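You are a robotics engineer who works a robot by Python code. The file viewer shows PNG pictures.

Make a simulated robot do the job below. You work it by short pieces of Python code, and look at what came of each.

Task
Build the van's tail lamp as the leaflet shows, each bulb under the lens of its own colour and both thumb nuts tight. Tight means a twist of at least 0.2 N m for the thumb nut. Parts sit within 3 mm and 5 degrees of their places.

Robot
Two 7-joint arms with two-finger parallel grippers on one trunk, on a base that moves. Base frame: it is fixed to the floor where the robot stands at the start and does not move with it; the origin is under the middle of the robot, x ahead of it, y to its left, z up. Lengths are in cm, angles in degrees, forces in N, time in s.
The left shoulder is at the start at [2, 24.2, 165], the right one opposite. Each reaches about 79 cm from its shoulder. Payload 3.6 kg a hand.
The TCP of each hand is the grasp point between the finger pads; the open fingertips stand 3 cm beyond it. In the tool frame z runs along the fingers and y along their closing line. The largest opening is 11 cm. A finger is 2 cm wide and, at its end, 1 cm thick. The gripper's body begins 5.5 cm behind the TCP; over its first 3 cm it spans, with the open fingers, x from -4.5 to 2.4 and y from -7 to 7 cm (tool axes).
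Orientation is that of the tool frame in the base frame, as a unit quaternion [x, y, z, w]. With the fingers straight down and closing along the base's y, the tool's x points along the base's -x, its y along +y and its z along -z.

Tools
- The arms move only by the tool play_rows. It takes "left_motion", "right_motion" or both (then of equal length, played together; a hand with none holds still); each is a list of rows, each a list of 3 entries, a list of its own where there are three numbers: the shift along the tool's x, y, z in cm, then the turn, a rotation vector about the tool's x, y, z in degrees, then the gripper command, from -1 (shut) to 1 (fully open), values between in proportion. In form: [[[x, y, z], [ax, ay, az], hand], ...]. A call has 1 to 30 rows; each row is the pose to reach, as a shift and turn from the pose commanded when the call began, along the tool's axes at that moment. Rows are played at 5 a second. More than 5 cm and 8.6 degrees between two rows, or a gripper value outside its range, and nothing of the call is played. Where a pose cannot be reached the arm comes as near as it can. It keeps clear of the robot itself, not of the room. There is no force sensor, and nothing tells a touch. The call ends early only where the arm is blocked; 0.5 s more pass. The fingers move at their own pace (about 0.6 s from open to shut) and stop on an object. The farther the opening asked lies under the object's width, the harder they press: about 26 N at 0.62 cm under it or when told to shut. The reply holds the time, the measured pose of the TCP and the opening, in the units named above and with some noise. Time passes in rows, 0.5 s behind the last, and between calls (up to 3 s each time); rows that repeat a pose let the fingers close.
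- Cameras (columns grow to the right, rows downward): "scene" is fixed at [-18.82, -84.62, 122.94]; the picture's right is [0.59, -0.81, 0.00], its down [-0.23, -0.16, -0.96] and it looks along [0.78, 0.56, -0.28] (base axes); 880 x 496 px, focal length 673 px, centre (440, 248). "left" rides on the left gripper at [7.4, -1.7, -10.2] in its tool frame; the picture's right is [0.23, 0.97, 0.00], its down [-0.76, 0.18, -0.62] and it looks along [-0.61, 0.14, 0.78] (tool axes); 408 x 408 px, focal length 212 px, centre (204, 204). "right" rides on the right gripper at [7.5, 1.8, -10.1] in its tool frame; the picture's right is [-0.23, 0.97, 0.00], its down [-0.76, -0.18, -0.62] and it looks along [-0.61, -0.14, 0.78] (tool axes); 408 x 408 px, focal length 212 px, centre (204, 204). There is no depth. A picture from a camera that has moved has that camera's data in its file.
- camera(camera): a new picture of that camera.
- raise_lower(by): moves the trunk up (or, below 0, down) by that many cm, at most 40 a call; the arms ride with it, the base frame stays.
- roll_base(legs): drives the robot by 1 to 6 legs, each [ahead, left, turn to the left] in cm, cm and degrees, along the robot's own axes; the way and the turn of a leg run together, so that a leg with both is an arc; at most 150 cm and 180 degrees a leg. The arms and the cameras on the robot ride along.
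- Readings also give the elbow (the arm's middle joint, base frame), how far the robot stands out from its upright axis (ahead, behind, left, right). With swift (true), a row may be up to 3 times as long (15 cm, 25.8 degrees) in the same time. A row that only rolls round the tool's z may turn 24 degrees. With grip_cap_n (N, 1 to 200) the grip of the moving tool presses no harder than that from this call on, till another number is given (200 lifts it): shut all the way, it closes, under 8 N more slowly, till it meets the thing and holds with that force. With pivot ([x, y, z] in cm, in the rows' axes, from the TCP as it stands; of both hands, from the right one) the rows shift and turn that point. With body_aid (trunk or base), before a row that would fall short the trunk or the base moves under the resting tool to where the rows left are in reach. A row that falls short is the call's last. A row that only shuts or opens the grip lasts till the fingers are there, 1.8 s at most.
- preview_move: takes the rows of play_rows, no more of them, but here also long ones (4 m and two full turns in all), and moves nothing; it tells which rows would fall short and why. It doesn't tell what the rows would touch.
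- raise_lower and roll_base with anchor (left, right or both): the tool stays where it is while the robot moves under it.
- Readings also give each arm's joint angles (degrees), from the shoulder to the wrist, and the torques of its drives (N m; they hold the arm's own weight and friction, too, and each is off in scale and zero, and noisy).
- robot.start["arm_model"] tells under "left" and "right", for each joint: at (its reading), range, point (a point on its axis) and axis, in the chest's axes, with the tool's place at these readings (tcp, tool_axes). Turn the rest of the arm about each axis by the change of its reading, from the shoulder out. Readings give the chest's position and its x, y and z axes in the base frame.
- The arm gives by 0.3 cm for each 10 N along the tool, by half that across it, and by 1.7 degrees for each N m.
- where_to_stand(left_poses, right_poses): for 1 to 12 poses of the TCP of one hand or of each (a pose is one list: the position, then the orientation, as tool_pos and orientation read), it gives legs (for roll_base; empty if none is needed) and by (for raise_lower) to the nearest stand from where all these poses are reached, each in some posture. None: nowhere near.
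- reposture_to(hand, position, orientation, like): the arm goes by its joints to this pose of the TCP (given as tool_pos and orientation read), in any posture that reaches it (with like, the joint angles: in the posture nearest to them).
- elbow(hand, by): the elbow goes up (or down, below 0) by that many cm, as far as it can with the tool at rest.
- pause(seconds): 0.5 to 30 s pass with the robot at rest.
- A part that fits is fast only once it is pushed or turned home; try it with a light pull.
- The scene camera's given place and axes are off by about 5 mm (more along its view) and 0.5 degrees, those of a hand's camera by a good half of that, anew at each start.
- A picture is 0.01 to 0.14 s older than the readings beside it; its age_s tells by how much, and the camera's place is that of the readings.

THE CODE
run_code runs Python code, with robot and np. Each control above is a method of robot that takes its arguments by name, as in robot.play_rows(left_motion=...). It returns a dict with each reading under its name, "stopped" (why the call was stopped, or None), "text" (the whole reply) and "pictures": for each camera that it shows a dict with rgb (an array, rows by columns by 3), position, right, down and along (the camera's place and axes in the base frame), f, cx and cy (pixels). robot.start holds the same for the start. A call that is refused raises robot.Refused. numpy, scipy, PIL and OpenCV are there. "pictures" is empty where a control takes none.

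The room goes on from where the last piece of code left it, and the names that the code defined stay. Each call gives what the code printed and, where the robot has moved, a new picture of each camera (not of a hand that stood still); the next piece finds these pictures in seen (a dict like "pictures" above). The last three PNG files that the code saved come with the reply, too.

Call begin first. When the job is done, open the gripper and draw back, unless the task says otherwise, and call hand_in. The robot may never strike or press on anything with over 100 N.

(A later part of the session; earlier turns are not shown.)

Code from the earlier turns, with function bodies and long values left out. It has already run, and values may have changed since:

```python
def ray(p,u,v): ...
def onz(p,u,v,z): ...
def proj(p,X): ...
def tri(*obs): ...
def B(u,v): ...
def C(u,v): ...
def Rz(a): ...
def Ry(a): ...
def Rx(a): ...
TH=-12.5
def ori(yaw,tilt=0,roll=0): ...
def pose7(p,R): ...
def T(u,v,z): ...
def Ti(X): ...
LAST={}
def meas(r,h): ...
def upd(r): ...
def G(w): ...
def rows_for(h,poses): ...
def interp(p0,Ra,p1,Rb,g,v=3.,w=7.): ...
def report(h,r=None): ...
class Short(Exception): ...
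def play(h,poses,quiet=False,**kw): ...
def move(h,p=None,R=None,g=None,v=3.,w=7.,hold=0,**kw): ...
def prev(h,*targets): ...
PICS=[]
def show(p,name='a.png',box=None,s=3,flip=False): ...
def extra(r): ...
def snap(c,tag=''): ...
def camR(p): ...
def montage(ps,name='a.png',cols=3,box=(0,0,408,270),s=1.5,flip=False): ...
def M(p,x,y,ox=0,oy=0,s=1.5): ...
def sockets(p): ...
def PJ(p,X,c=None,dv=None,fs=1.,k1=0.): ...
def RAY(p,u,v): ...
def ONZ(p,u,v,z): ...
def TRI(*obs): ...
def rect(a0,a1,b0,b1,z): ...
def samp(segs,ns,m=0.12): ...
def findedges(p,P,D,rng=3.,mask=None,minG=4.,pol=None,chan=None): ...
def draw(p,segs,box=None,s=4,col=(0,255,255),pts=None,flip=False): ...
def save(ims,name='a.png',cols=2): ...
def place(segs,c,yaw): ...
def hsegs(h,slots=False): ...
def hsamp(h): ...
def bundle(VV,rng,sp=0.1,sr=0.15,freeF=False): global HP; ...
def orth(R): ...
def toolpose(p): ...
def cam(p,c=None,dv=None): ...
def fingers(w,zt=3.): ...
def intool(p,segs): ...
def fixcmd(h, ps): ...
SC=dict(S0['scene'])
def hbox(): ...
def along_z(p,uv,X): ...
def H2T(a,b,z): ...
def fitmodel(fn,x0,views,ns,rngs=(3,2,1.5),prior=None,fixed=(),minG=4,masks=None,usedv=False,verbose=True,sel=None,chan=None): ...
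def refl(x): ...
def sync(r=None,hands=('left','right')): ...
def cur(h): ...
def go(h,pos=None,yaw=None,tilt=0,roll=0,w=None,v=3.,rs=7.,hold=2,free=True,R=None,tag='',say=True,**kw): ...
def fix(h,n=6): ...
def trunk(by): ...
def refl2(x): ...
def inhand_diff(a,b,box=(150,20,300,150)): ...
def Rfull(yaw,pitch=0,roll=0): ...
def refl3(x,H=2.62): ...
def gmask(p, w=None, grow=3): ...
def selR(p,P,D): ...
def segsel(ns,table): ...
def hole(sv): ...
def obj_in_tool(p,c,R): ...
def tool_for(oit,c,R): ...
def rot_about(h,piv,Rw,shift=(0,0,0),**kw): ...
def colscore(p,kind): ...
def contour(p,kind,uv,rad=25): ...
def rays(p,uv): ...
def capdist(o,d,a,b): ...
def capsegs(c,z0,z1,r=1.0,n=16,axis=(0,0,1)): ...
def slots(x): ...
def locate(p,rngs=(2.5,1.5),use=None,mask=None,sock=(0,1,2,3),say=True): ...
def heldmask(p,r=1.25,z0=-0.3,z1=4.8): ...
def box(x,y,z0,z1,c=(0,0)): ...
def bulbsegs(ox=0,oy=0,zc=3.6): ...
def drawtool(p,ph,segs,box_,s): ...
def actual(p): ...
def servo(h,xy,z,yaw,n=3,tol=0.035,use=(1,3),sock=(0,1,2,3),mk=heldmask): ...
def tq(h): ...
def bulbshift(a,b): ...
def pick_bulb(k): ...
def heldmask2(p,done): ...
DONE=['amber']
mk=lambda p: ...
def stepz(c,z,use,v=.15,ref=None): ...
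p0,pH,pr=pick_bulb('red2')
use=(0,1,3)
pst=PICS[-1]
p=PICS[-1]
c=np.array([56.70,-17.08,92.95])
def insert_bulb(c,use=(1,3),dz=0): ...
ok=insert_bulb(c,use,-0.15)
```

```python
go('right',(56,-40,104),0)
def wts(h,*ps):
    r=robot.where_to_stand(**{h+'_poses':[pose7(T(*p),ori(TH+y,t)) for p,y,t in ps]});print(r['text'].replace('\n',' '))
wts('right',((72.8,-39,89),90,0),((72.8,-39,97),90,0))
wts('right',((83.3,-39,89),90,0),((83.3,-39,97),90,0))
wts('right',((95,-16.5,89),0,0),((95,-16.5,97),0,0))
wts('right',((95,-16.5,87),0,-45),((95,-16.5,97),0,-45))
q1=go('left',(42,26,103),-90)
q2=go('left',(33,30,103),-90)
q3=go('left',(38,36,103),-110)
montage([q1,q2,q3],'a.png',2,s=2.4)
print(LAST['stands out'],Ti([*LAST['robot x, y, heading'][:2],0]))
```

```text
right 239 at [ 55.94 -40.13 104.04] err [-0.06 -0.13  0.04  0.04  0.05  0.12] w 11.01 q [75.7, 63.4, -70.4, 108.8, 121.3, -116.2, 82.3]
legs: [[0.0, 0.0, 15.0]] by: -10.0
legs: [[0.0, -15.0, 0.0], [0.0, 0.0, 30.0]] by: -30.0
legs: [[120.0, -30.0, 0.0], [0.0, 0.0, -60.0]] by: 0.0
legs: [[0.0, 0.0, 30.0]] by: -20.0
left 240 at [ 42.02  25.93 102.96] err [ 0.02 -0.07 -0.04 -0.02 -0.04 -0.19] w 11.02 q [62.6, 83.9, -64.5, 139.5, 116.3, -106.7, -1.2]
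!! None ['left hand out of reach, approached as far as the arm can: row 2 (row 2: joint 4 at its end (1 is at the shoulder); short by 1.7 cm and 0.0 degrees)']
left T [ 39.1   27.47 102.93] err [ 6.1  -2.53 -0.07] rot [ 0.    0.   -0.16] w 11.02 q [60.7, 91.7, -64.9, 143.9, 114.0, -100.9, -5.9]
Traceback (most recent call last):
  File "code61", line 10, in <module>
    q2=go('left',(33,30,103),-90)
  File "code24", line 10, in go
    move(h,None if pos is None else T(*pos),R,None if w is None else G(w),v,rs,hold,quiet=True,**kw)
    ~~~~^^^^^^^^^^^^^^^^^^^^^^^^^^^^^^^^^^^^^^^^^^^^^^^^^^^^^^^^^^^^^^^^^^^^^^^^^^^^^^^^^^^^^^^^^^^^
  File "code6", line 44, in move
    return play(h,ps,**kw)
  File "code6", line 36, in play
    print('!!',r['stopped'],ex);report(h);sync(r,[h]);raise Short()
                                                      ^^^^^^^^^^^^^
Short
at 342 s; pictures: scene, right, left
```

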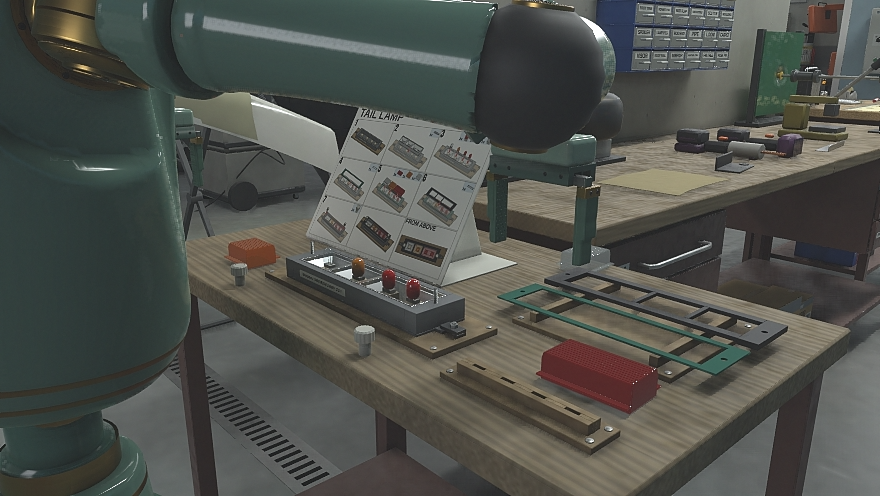

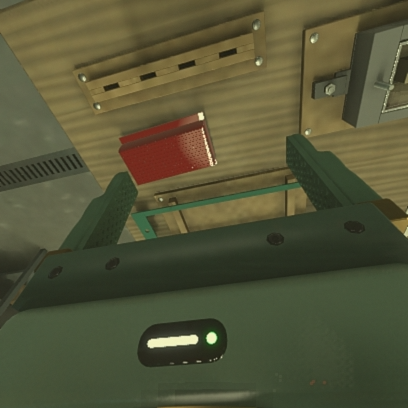

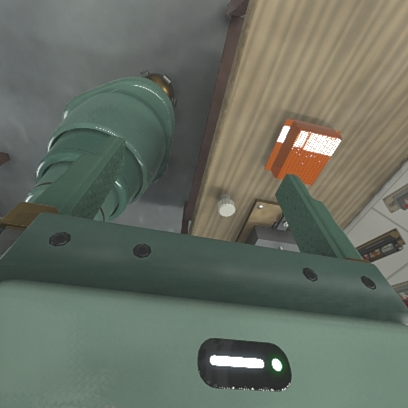

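```python
q2=snap('left')
for nm,uv in{'base':(174,120),'base2':(170,150),'wheel':(175,100),'wheel2':(164,180),'shelf':(205,140),'shelf2':(222,70),'leg':(232,8),'leg2':(184,215)}.items():
    print(nm,[ONZ(q2,*uv,z)[:2] for z in(5,25,50)])
print('table edge',ONZ(q2,249,2,85.05),ONZ(q2,189,228,85.05))
print(LAST['stands out'],Ti([*LAST['robot x, y, heading'][:2],0]),LAST['chest axes'],Ti(LAST['chest position']))
save([draw(q1,[],s=2.4),draw(q2,[],s=2.4)])
for nm,uv in{'bench corner':(597,231),'bench l':(478,204),'bench r':(879,157)}.items(): print(nm,[ONZ(SC,*uv,z)[:2] for z in(80,85,90)])
```

```text
base [array([30.64, -0.95]), array([31.85,  5.61]), array([33.36, 13.8 ])]
base2 [array([ 30.79, -17.14]), array([31.97, -7.58]), array([33.45,  4.36])]
wheel [array([29.79,  8.2 ]), array([31.16, 13.06]), array([32.87, 19.14])]
wheel2 [array([ 29.81, -36.95]), array([ 31.17, -23.72]), array([32.88, -7.19])]
shelf [array([47.95, -7.39]), array([45.96,  0.36]), array([43.46, 10.05])]
shelf2 [array([47.87, 24.72]), array([45.89, 26.52]), array([43.41, 28.78])]
leg [array([45.97, 44.59]), array([44.34, 42.71]), array([42.3 , 40.37])]
leg2 [array([ 46.25, -61.82]), array([ 44.57, -43.98]), array([ 42.47, -21.69])]
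table edge [40.91 37.85 85.05] [40.98  6.6  85.05]
[49.1, 29.6, 62.0, 58.0] [11.89 -6.86  0.  ] [[0.9719, -0.2163, -0.0924], [0.2172, 0.9761, 0.0], [0.0902, -0.0201, 0.9957]] [ 15.29  -7.06 125.75]
bench corner [array([134.9 ,   7.07]), array([119.04,  -3.97]), array([103.18, -15.02])]
bench l [array([134.35,  48.14]), array([118.55,  32.27]), array([102.75,  16.41])]
bench r [array([323.08,   1.03]), array([285.15,  -9.31]), array([247.21, -19.65])]
at 342 s; pictures: a.png
```

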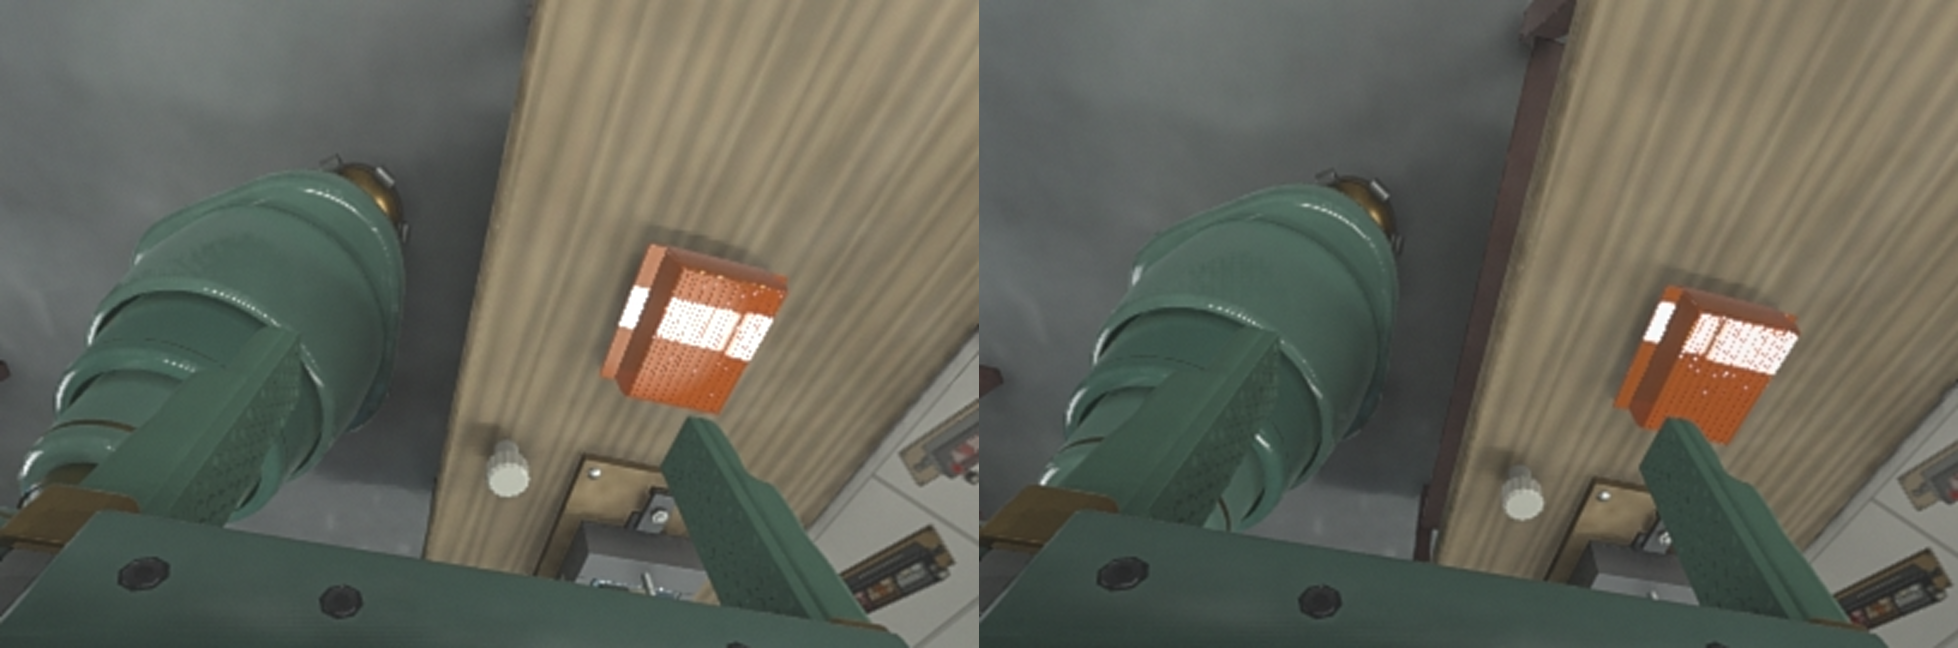

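```python
def belly(px):
    b=Ti([*LAST['robot x, y, heading'][:2],0])
    for uv in px:
        o,d=RAY(SC,*uv);t=((b[:2]-o[:2])@d[:2])/(d[:2]@d[:2]);X=o+t*d;print(uv,X,'radius %.1f'%np.linalg.norm(X[:2]-b[:2]))
belly([(191,300),(186,200),(175,100),(180,345),(147,470)])
go('left',(46,26,107),-30)
go('right',(52,-42,108),0)
def base(legs):
    r=upd(robot.roll_base(legs=legs));print(extra(r),r['stopped'],'base',Ti([*r['robot x, y, heading'][:2],0]),r['robot x, y, heading'][2]-TH,'chest',Ti(r['chest position']));sync(r)
    for h in('left','right'): print(h,Ti(r[h+'_tool_pos']),r[h+'_joint angles'],Ti(r[h+'_elbow']))
base([[5,-7,0],[0,0,15]])
```

```text
(191, 300) [ 26.94 -12.35  94.55] radius 16.0
(186, 200) [ 27.49 -12.7  106.49] radius 16.7
(175, 100) [ 27.48 -12.69 117.5 ] radius 16.6
(180, 345) [ 25.39 -11.45  88.96] radius 14.3
(147, 470) [20.42 -9.13 72.86] radius 8.8
left 242 at [ 45.85  26.02 107.12] err [-0.15  0.02  0.12  0.04  0.21  0.16] w 11.02 q [70.7, 77.4, -62.0, 131.5, 129.4, -119.2, 63.6]
right 243 at [ 51.96 -42.1  107.88] err [-0.04 -0.1  -0.12 -0.05 -0.04  0.01] w 11.01 q [80.1, 71.8, -69.7, 117.1, 129.4, -120.2, 85.3]
[] None base [ 16.71 -13.79   0.  ] 14.9 chest [ 20.11 -13.17 125.79]
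left [ 41.12  26.52 107.08] [70.6, 77.4, -61.9, 131.6, 129.2, -119.1, 63.5] [ 16.92  42.17 123.04]
right [ 64.82 -37.61 107.86] [80.2, 71.7, -69.8, 117.0, 129.5, -120.3, 85.4] [ 47.44 -60.91 123.5 ]
at 348 s; pictures: scene, right, left
```

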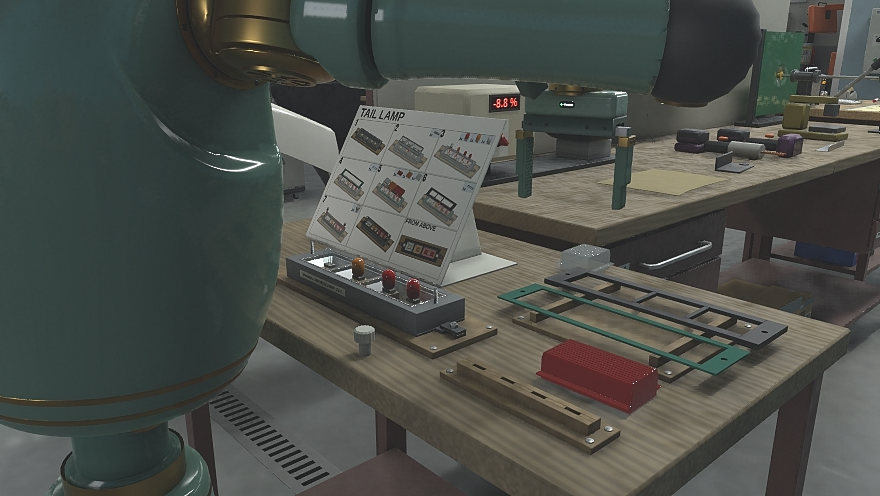

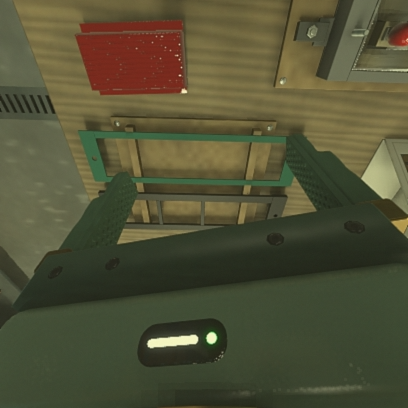

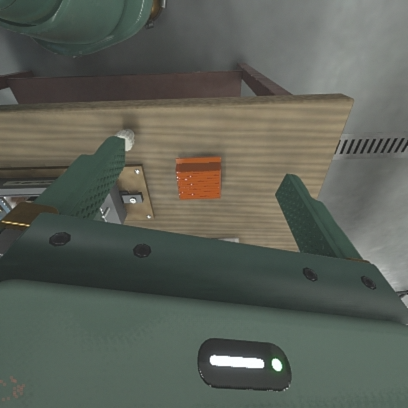

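```python
GV=[]
for (u,v,z,yaw,tilt) in [(62,-50,99,13,0),(72,-39,102,13,0),(73,-27,98,60,0),(73,-40,98,90,0),(73,-50,98,-50,0),(78,-39,101,13,0),(82,-25,103,35,-15)]:
    try: GV.append(go('right',(u,v,z),yaw,tilt,tag='gask'))
    except Short: pass
fix('right',6)
montage(GV,'a.png',3,s=1.6)
```

```text
right 244 at [ 61.86 -49.8   99.03] err [-0.14  0.2   0.03 -0.25 -0.15  0.11] w 11.01 q [63.0, 91.3, -72.8, 115.6, 110.7, -90.8, 54.0]
right 245 at [ 71.92 -38.7  102.03] err [-0.08  0.3   0.03 -0.16  0.08 -0.07] w 11.01 q [73.6, 63.8, -69.6, 97.7, 117.5, -112.5, 70.9]
right 246 at [ 72.97 -26.84  98.15] err [-0.03  0.16  0.15  0.1   0.01 -0.11] w 11.01 q [71.5, 45.2, -70.5, 90.9, 110.5, -112.6, 34.6]
right 247 at [ 72.92 -39.86  98.05] err [-0.08  0.14  0.05 -0.02 -0.16 -0.03] w 11.01 q [63.4, 61.8, -62.0, 93.3, 110.8, -109.6, -11.8]
right 248 at [ 72.99 -49.88  98.03] err [-0.01  0.12  0.03  0.07 -0.1  -0.02] w 11.01 q [67.0, 72.5, -69.2, 87.5, 113.0, -100.2, 109.8]
right 249 at [ 77.92 -38.81 101.07] err [-0.08  0.19  0.07 -0.27  0.04 -0.04] w 11.01 q [73.0, 54.1, -65.4, 79.5, 114.2, -115.0, 62.3]
right 250 at [ 82.05 -24.94 102.91] err [ 0.05  0.06 -0.09 -0.14 -0.01 -0.18] w 11.01 q [73.4, 39.3, -61.1, 77.7, 99.1, -103.2, 44.7]
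fix right [-0.04  0.16  0.04 -0.07 -0.02 -0.07]
at 364 s; pictures: scene, right, a.png
```

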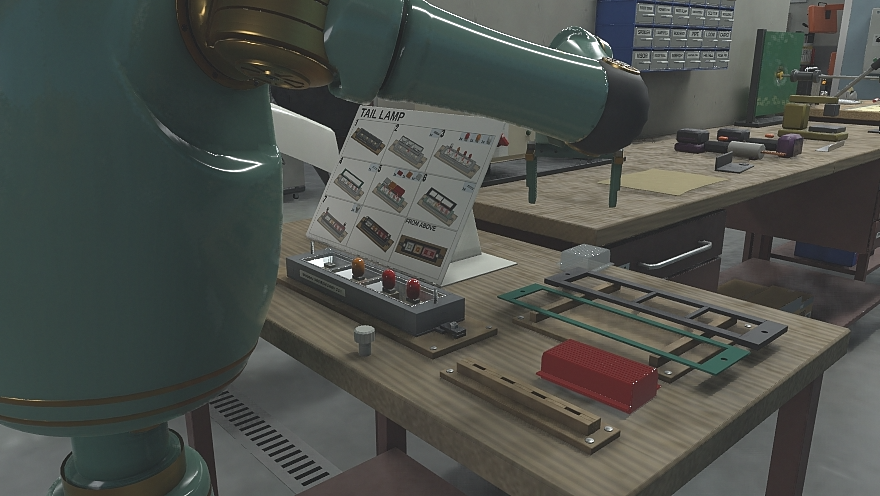

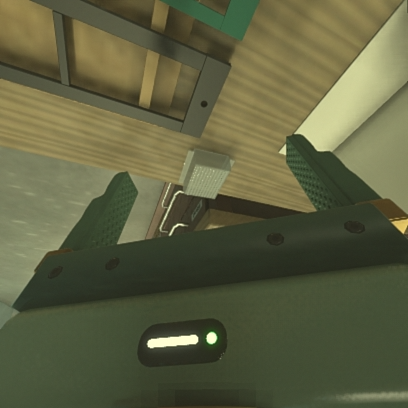

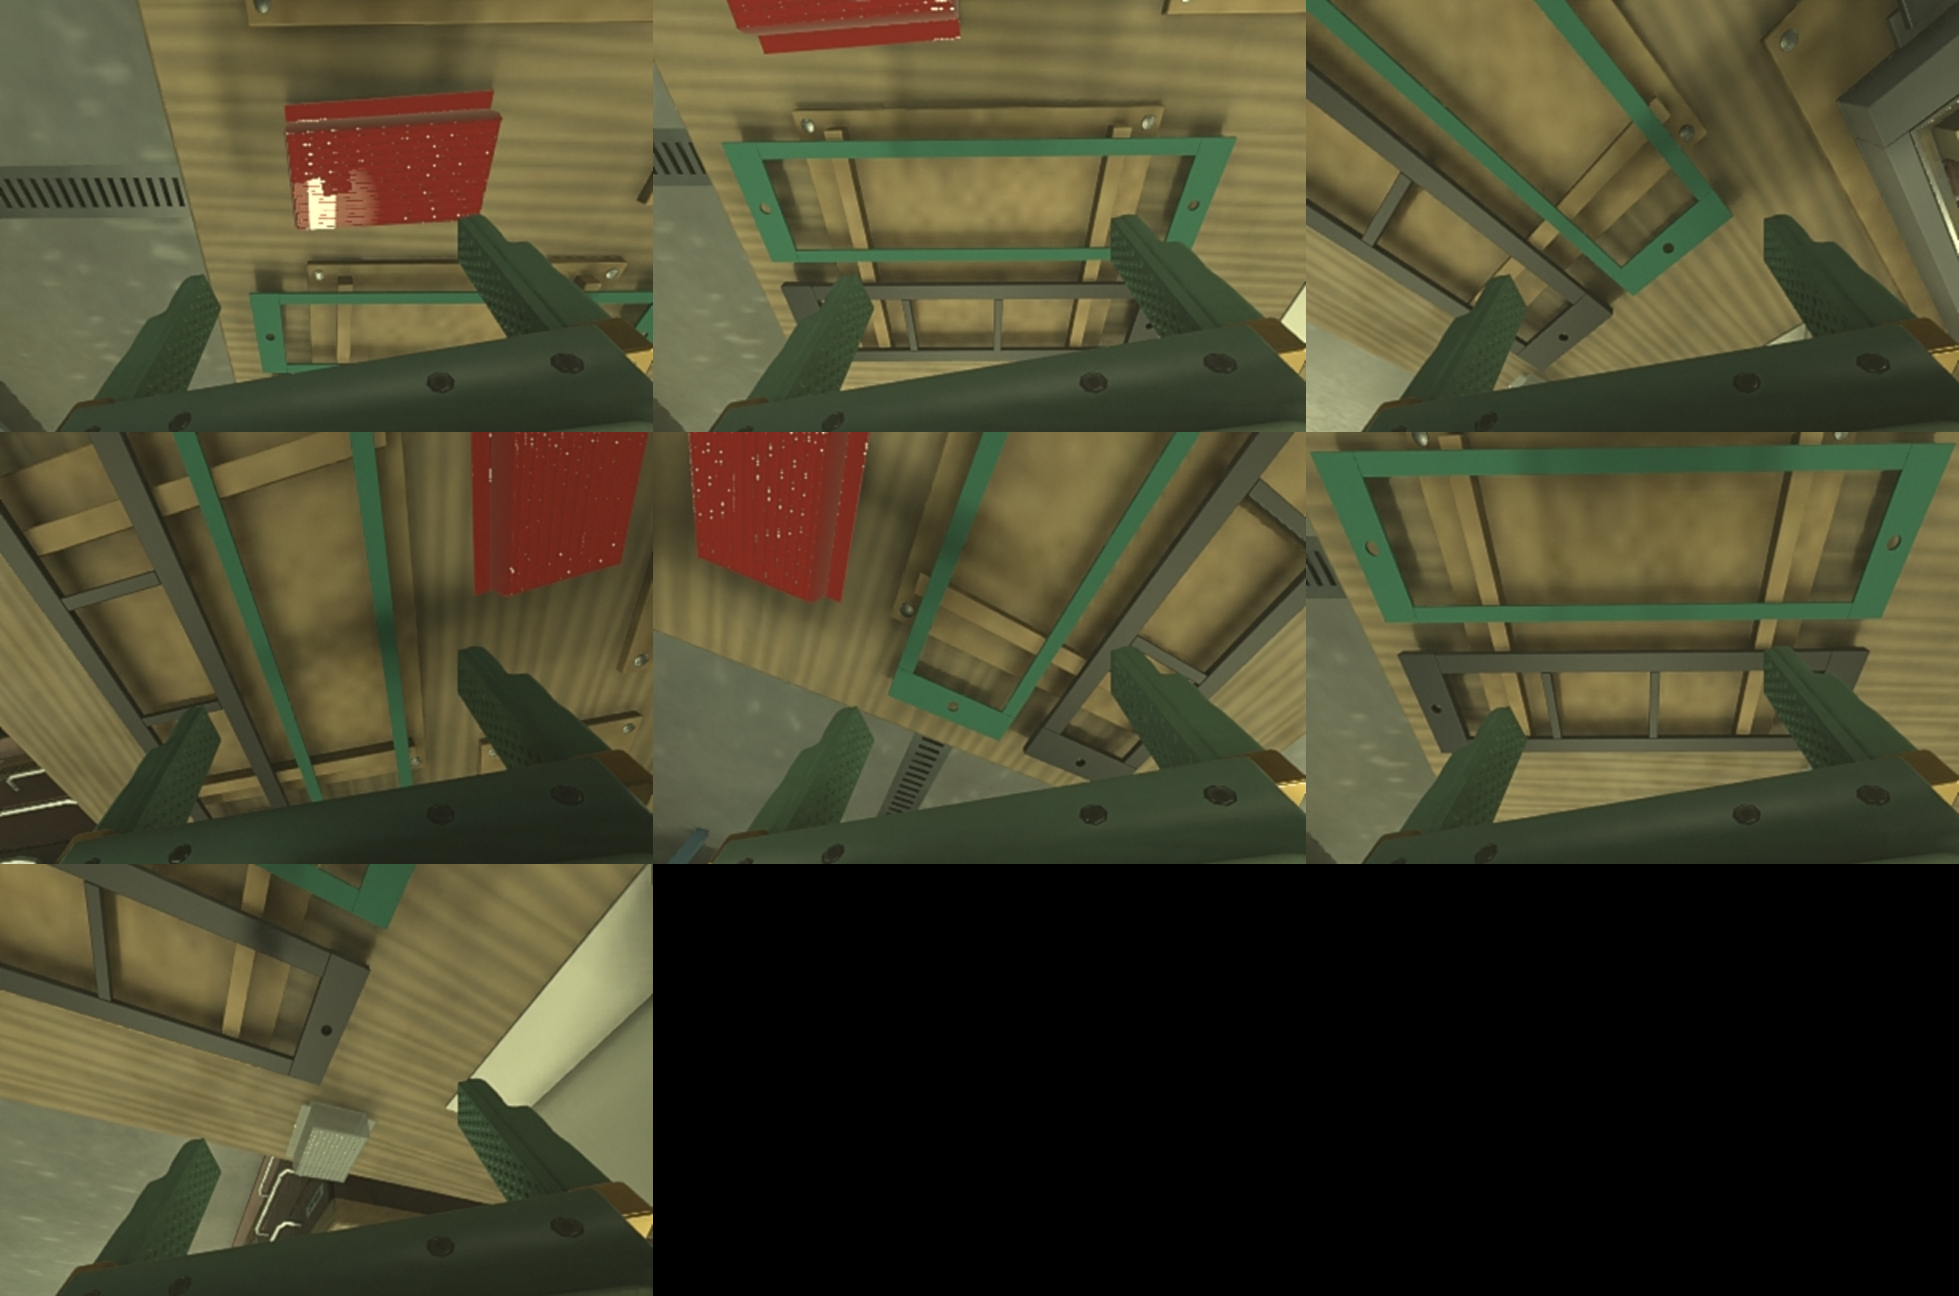

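```python
def m6(i,x,y): return M(GV[i],x,y,653*(i%3),432*(i//3),1.6)
for obs in [[m6(1,1193,205),m6(2,1668,248),m6(5,1894,542),(SC,)+B(410,366)],[m6(1,766,208),m6(0,270,337),m6(4,953,707),m6(5,1372,548),(SC,)+B(1216,636)],
            [m6(2,1563,337),m6(6,326,1030),(SC,)+B(590,296)],[m6(4,1080,763),m6(5,1437,709),(SC,)+B(1378,527)]]:
    print(*TRI(*obs))
def circ(c,r,z,n=8):
    a=np.linspace(0,2*np.pi,n+1);rr=r/np.cos(np.pi/n);P=np.c_[c[0]+rr*np.cos(a),c[1]+rr*np.sin(a),np.full(n+1,z)];return [(P[i],P[i+1]) for i in range(n)]
def gask(x):
    u,v,z,yaw,ow,ol,iw,il,hb,hr=x
    S=rect(-ow,ow,-ol,ol,z)+rect(-iw,iw,-il,il,z)+circ((0,-hb),hr,z)+circ((0,hb),hr,z)
    return place(S,np.array([u,v,0]),yaw)
NG=[6,24,6,24]*2+[1]*16
GX=fitmodel(gask,[72.6,-39.5,88.3,0.3,4.48,16.96,3.45,14.7,15.8,.37],GV,NG,rngs=(4,3,2,1.5),usedv=True,chan=[-1,1,0],minG=2.5)
def bez(x):
    u,v,z,yaw,ow,ol,iw,il,hb,hr,d1,d2,dw=x
    S=rect(-ow,ow,-ol,ol,z)+rect(-iw,iw,-il,il,z)+circ((0,-hb),hr,z)+circ((0,hb),hr,z)+[((-2.6,d+s*dw,z),(2.6,d+s*dw,z)) for d in(d1,d2) for s in(-1,1)]
    return place(S,np.array([u,v,0]),yaw)
BX=np.array([83.0,-39.6,88.7,0.3,4.48,16.96,3.2,14.5,15.8,.37,-6.4,1.8,.3])
save([draw(p,gask(GX)+bez(BX),s=2.4) for p in(GV[2],GV[3],GV[5],GV[6])])
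save(draw(SC,gask(GX)+bez(BX),(490,255,800,385),6),'b.png')
```

```text
[ 73.12 -23.34  87.4 ] [-0.13  0.24  0.65 -0.37  0.63  0.16  0.45  0.2 ]
[ 73.26 -54.87  87.42] [-1.21  0.64  0.04  0.42  0.14 -0.72  0.01 -0.23 -0.59  0.64]
[ 84.09 -23.34  87.81] [ 0.29 -0.13  0.74 -0.17  0.74 -0.08]
[ 84.24 -54.83  87.79] [ 0.67  0.06 -0.61 -0.27 -0.21  0.25]
fit [ 72.59 -39.68  88.33   0.29   4.69  16.93   3.7   14.71  15.79   0.15] n 291 med px 0.13
at 364 s; pictures: a.png, b.png
```

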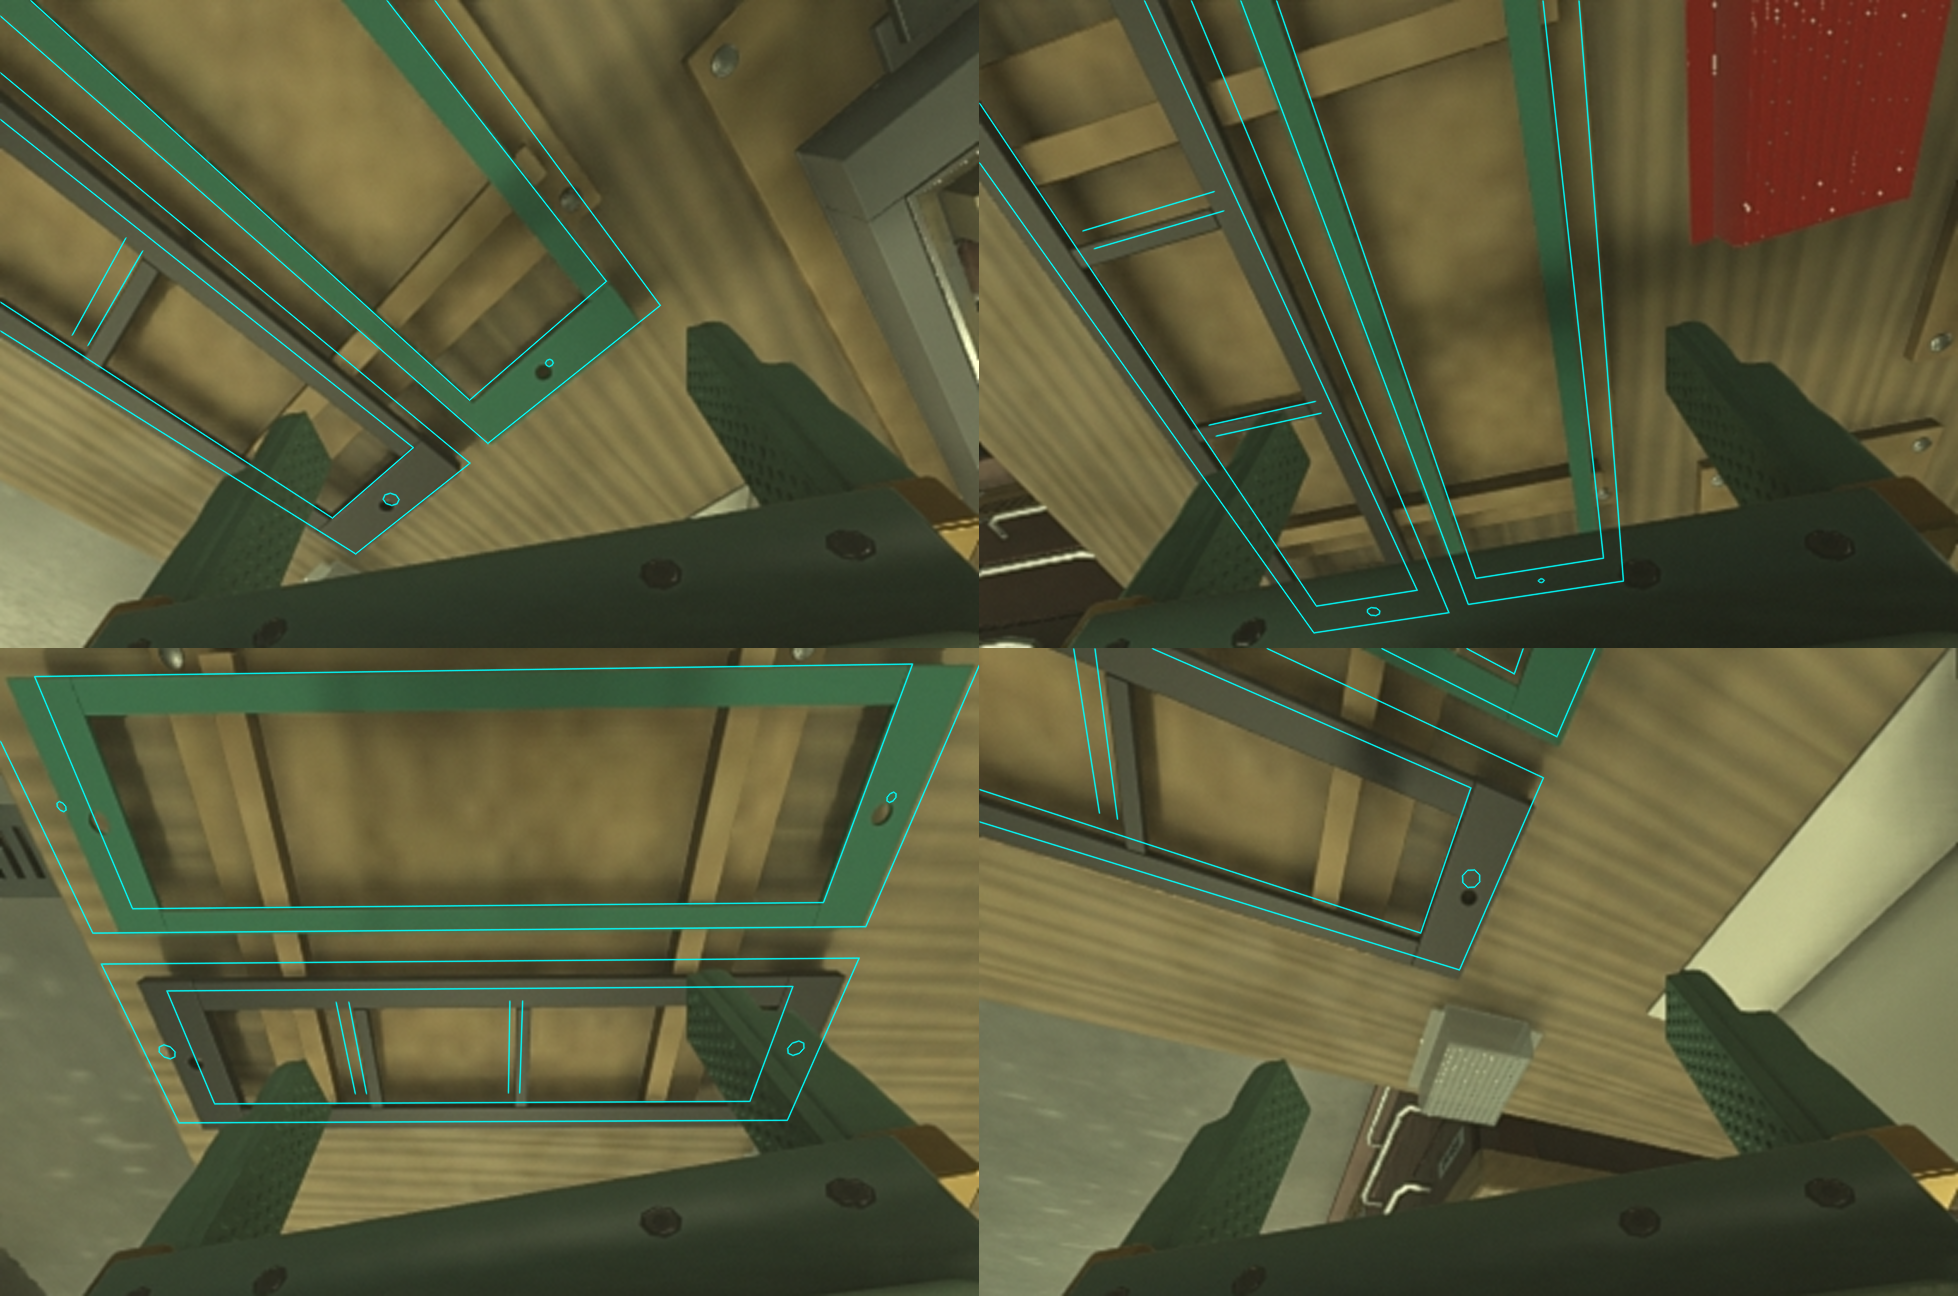

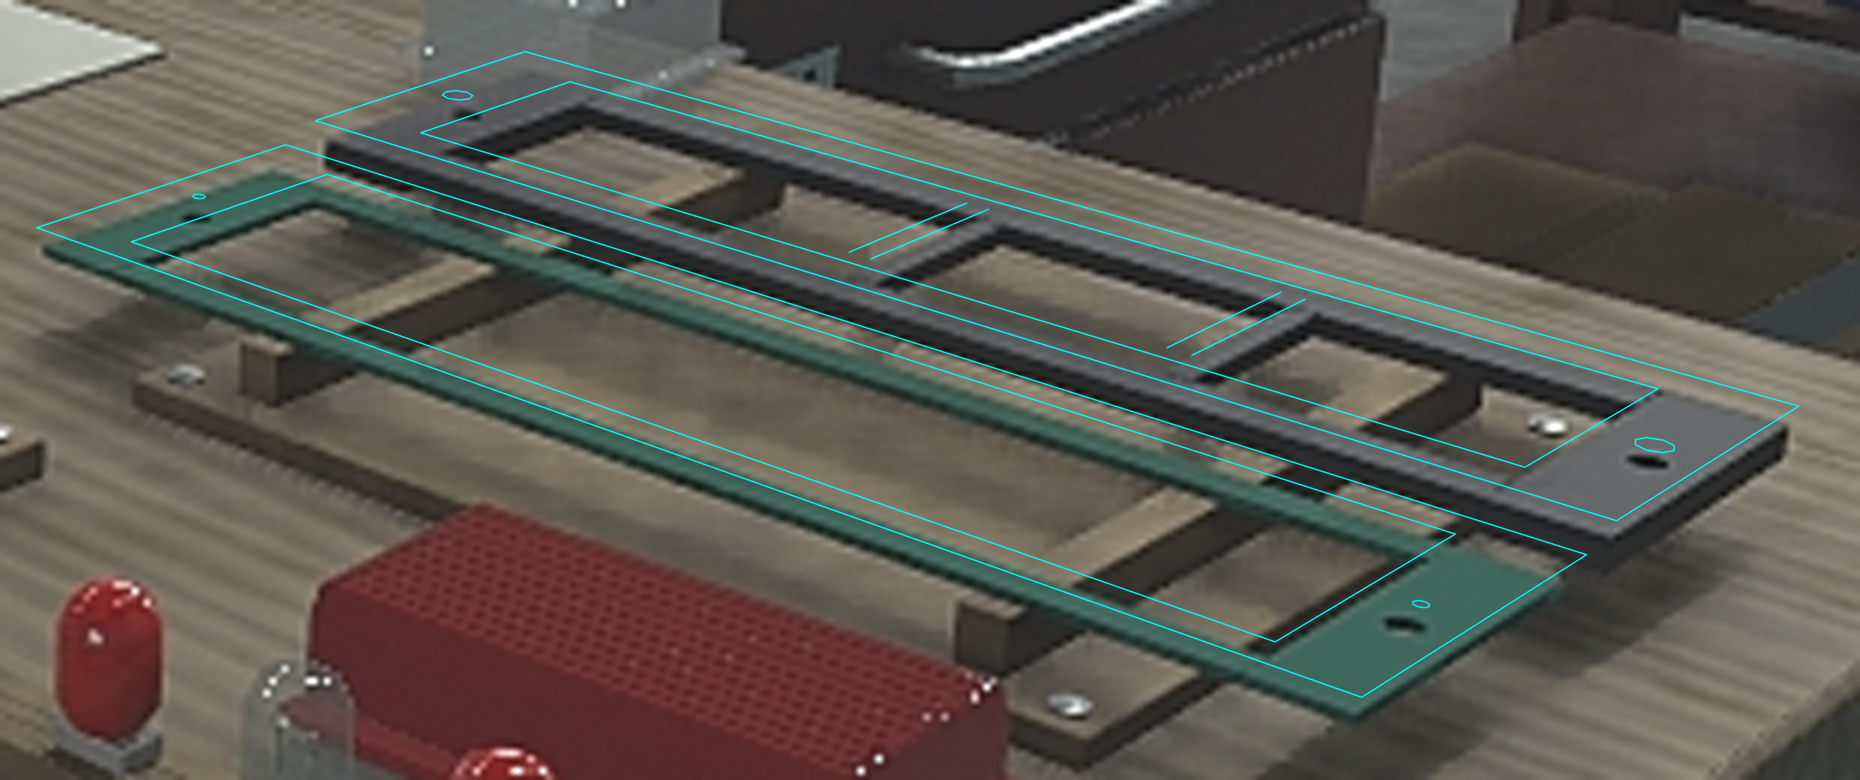

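```python
GX=fitmodel(gask,[73.19,-39.1,87.41,0.28,4.48,16.96,3.4,14.6,15.78,.37],GV,NG,rngs=(2.5,2,1.5),usedv=True,chan=[-1,1,0],minG=2.5)
NB=NG+[5]*4
BX=fitmodel(bez,[84.17,-39.09,87.8,0.28,4.48,16.96,3.1,14.5,15.78,.37,-6.3,1.8,.3],GV[1:],NB,rngs=(2.5,2,1.5),usedv=True,minG=2.5)
save([draw(p,gask(GX)+bez(BX),s=2.4) for p in(GV[2],GV[3],GV[5],GV[6])])
save(draw(SC,gask(GX)+bez(BX),(490,255,800,385),6),'b.png')
```

```text
fit [ 73.25 -39.12  87.24   0.29   4.41  17.03   3.37  14.7   15.84   0.34] n 539 med px 0.09
fit [ 84.25 -39.07  87.7    0.32   4.46  16.97   3.04  14.31  15.79   0.35  -6.49   1.73   0.34] n 509 med px 0.10
at 364 s; pictures: a.png, b.png
```

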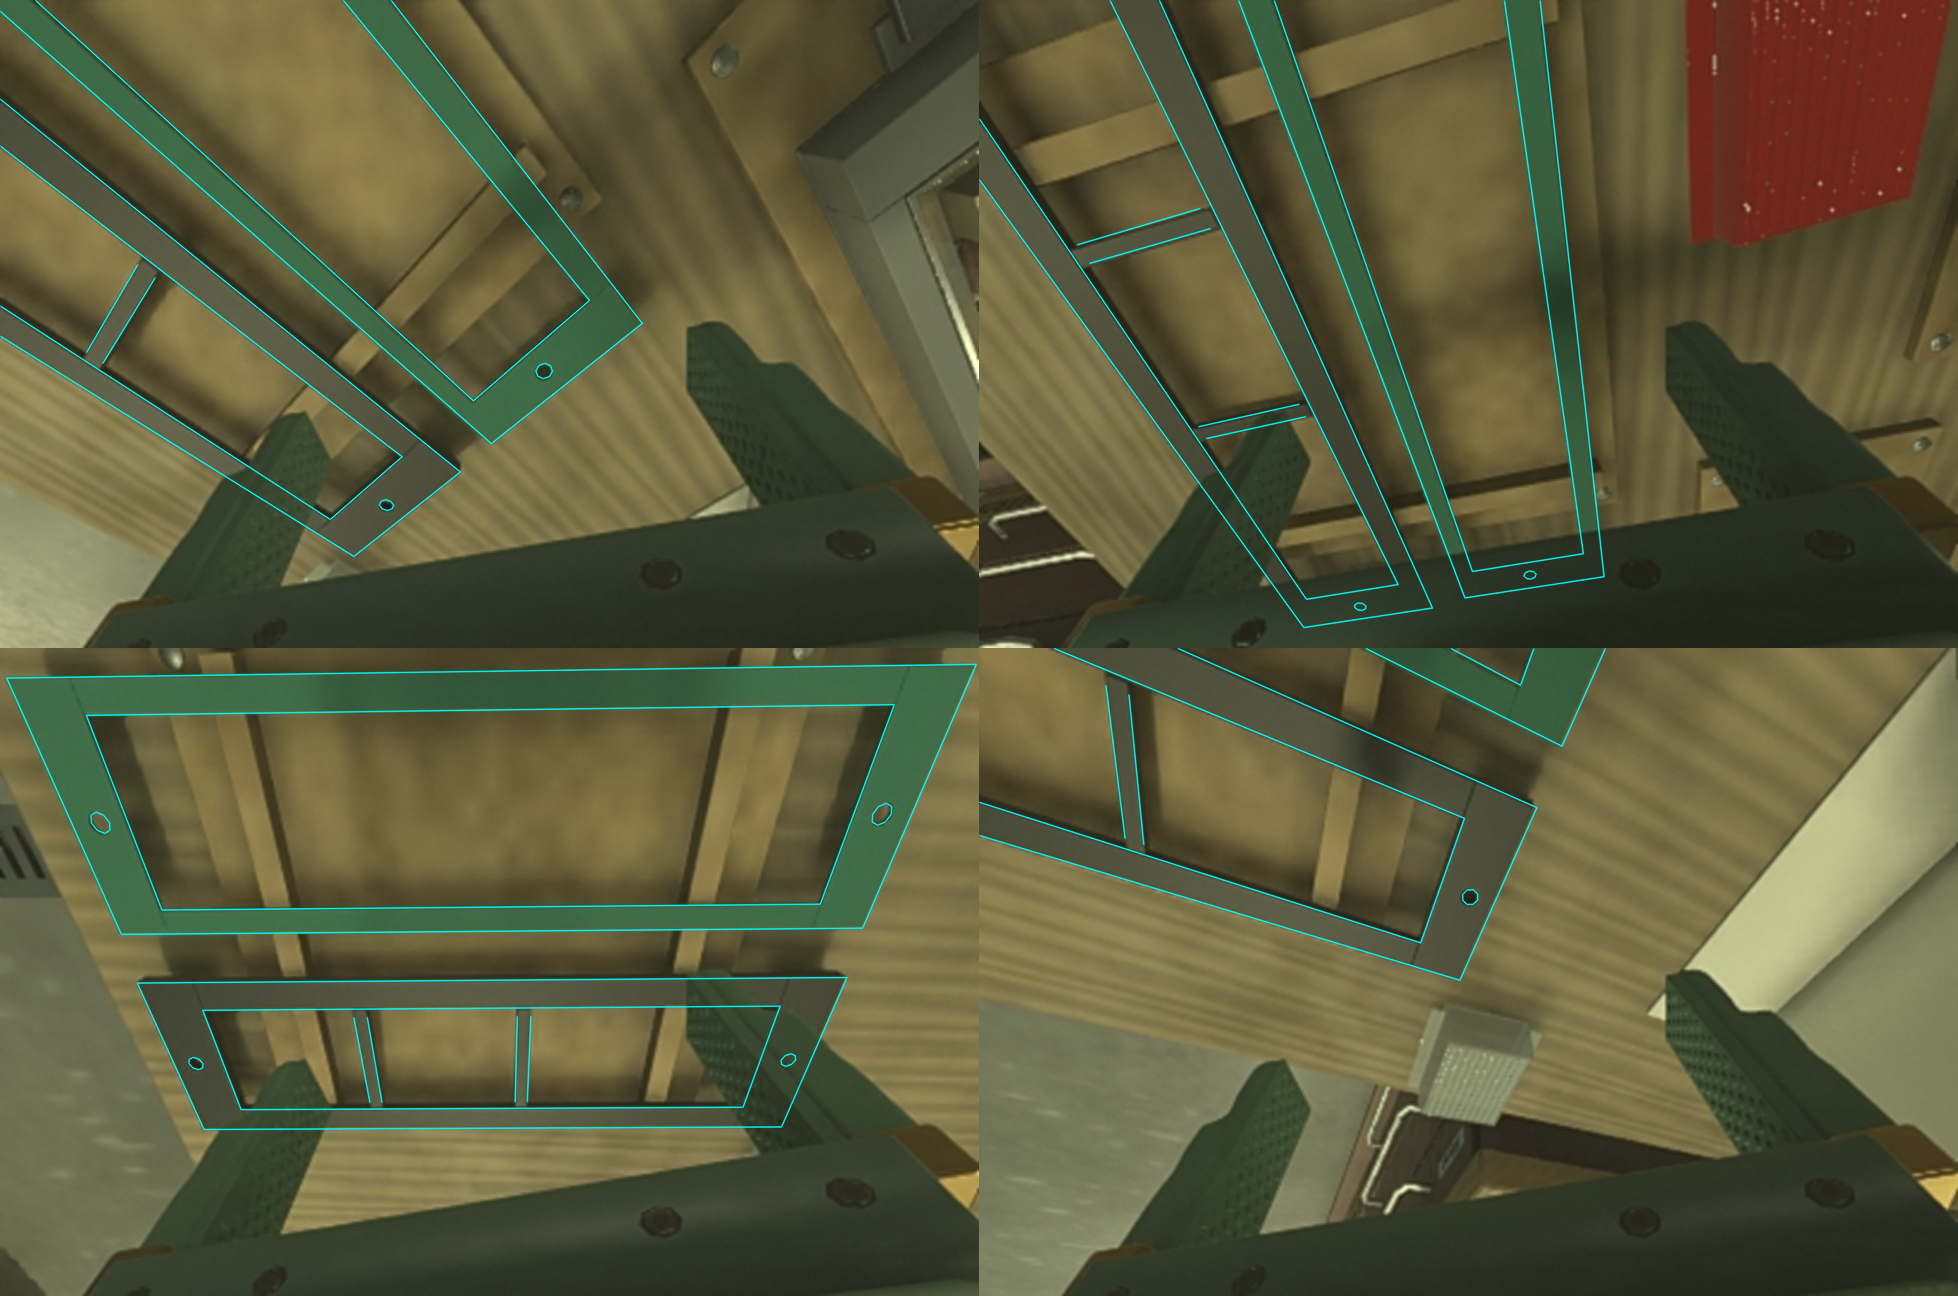

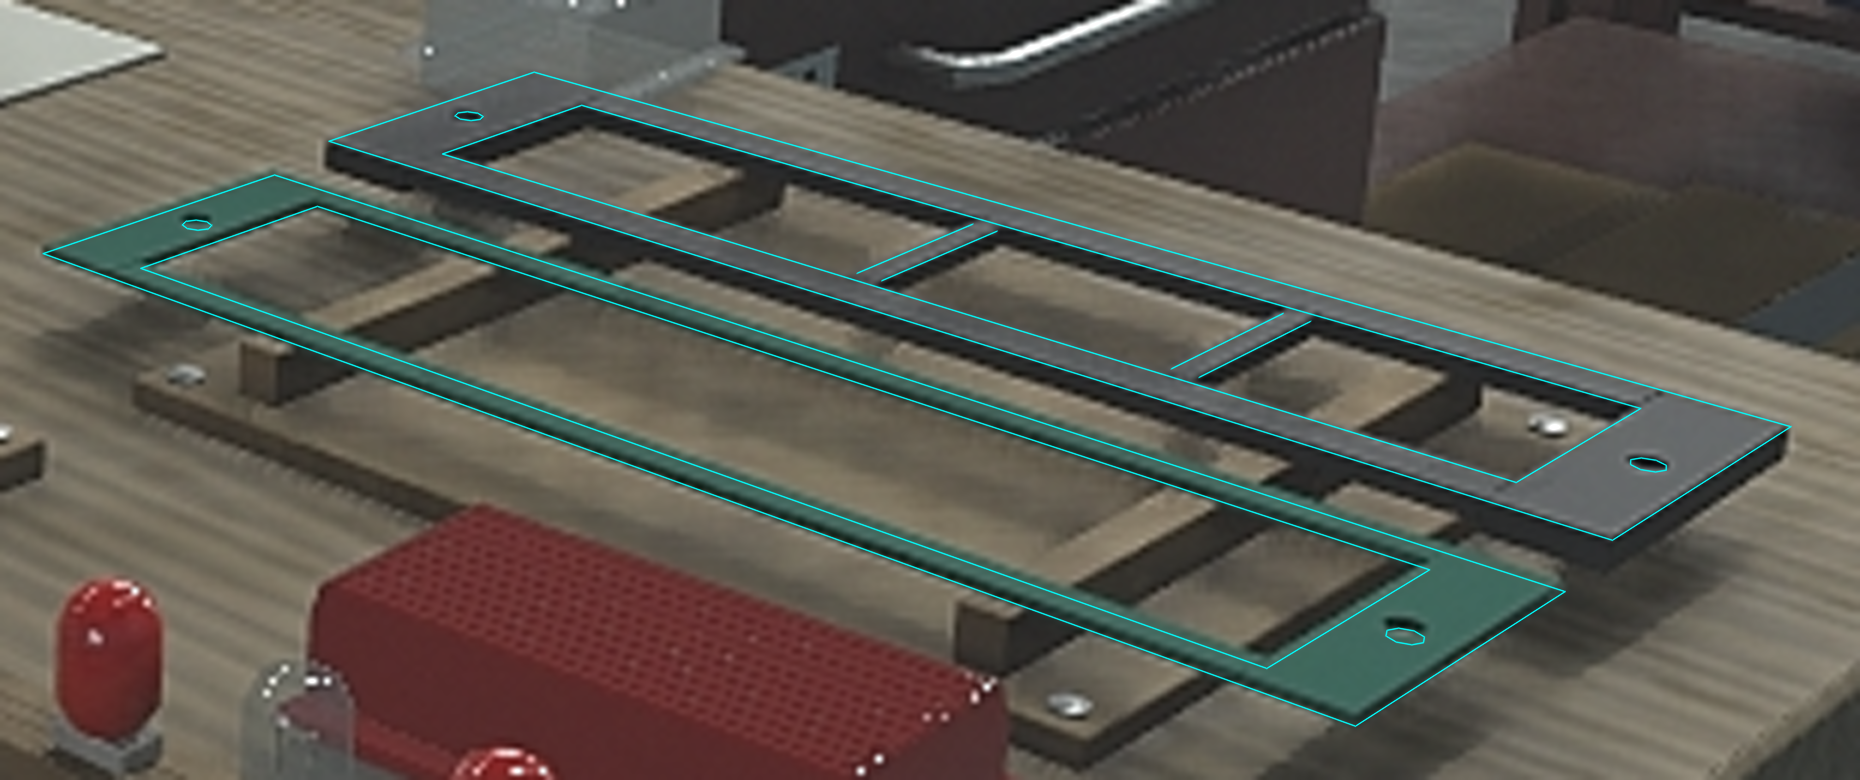

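```python
GC=np.array([73.22,-39.11]);GY=90.29
p=go('right',(76,-36,101),40)
p=go('right',(*GC,97),GY,w=9.7)
p=go('right',(*GC,93),GY,v=1.5)
p1=go('right',(*GC,91.2),GY,v=1);fix('right',3)
GX[2]=87.38
x=fitmodel(gask,GX,[p,p1],NG,rngs=(2.5,2,1.5),chan=[-1,1,0],minG=2.5,fixed=(1,2,3,5,7,8,9),masks=[gmask(p),gmask(p1)])
save([draw(q,gask(GX)+bez(BX),s=2.4) for q in(p,p1)])
```

```text
right 251 at [ 75.96 -35.94 101.03] err [-0.04  0.06  0.03  0.08 -0.01 -0.1 ] w 11.01 q [71.3, 54.0, -64.4, 86.2, 114.6, -116.1, 42.3]
right 252 at [ 73.2  -39.11  97.04] err [-0.02  0.    0.04  0.01  0.12  0.02] w 9.72 q [59.7, 59.1, -57.7, 91.9, 109.0, -111.3, -11.6]
right 253 at [ 73.1  -39.18  93.03] err [-0.12 -0.07  0.03  0.08  0.27 -0.07] w 9.72 q [55.3, 57.3, -57.7, 89.0, 103.2, -105.4, -15.7]
right 254 at [ 73.31 -39.06  91.08] err [ 0.09  0.05 -0.12  0.05  0.17 -0.11] w 9.72 q [53.5, 56.1, -57.7, 87.0, 100.5, -102.7, -17.7]
fix right [-0.02 -0.01 -0.02  0.05  0.18 -0.05]
fit [ 73.23 -39.12  87.38   0.29   4.4   17.03   3.36  14.7   15.84   0.34] n 97 med px 0.30
at 370 s; pictures: scene, right, a.png
```

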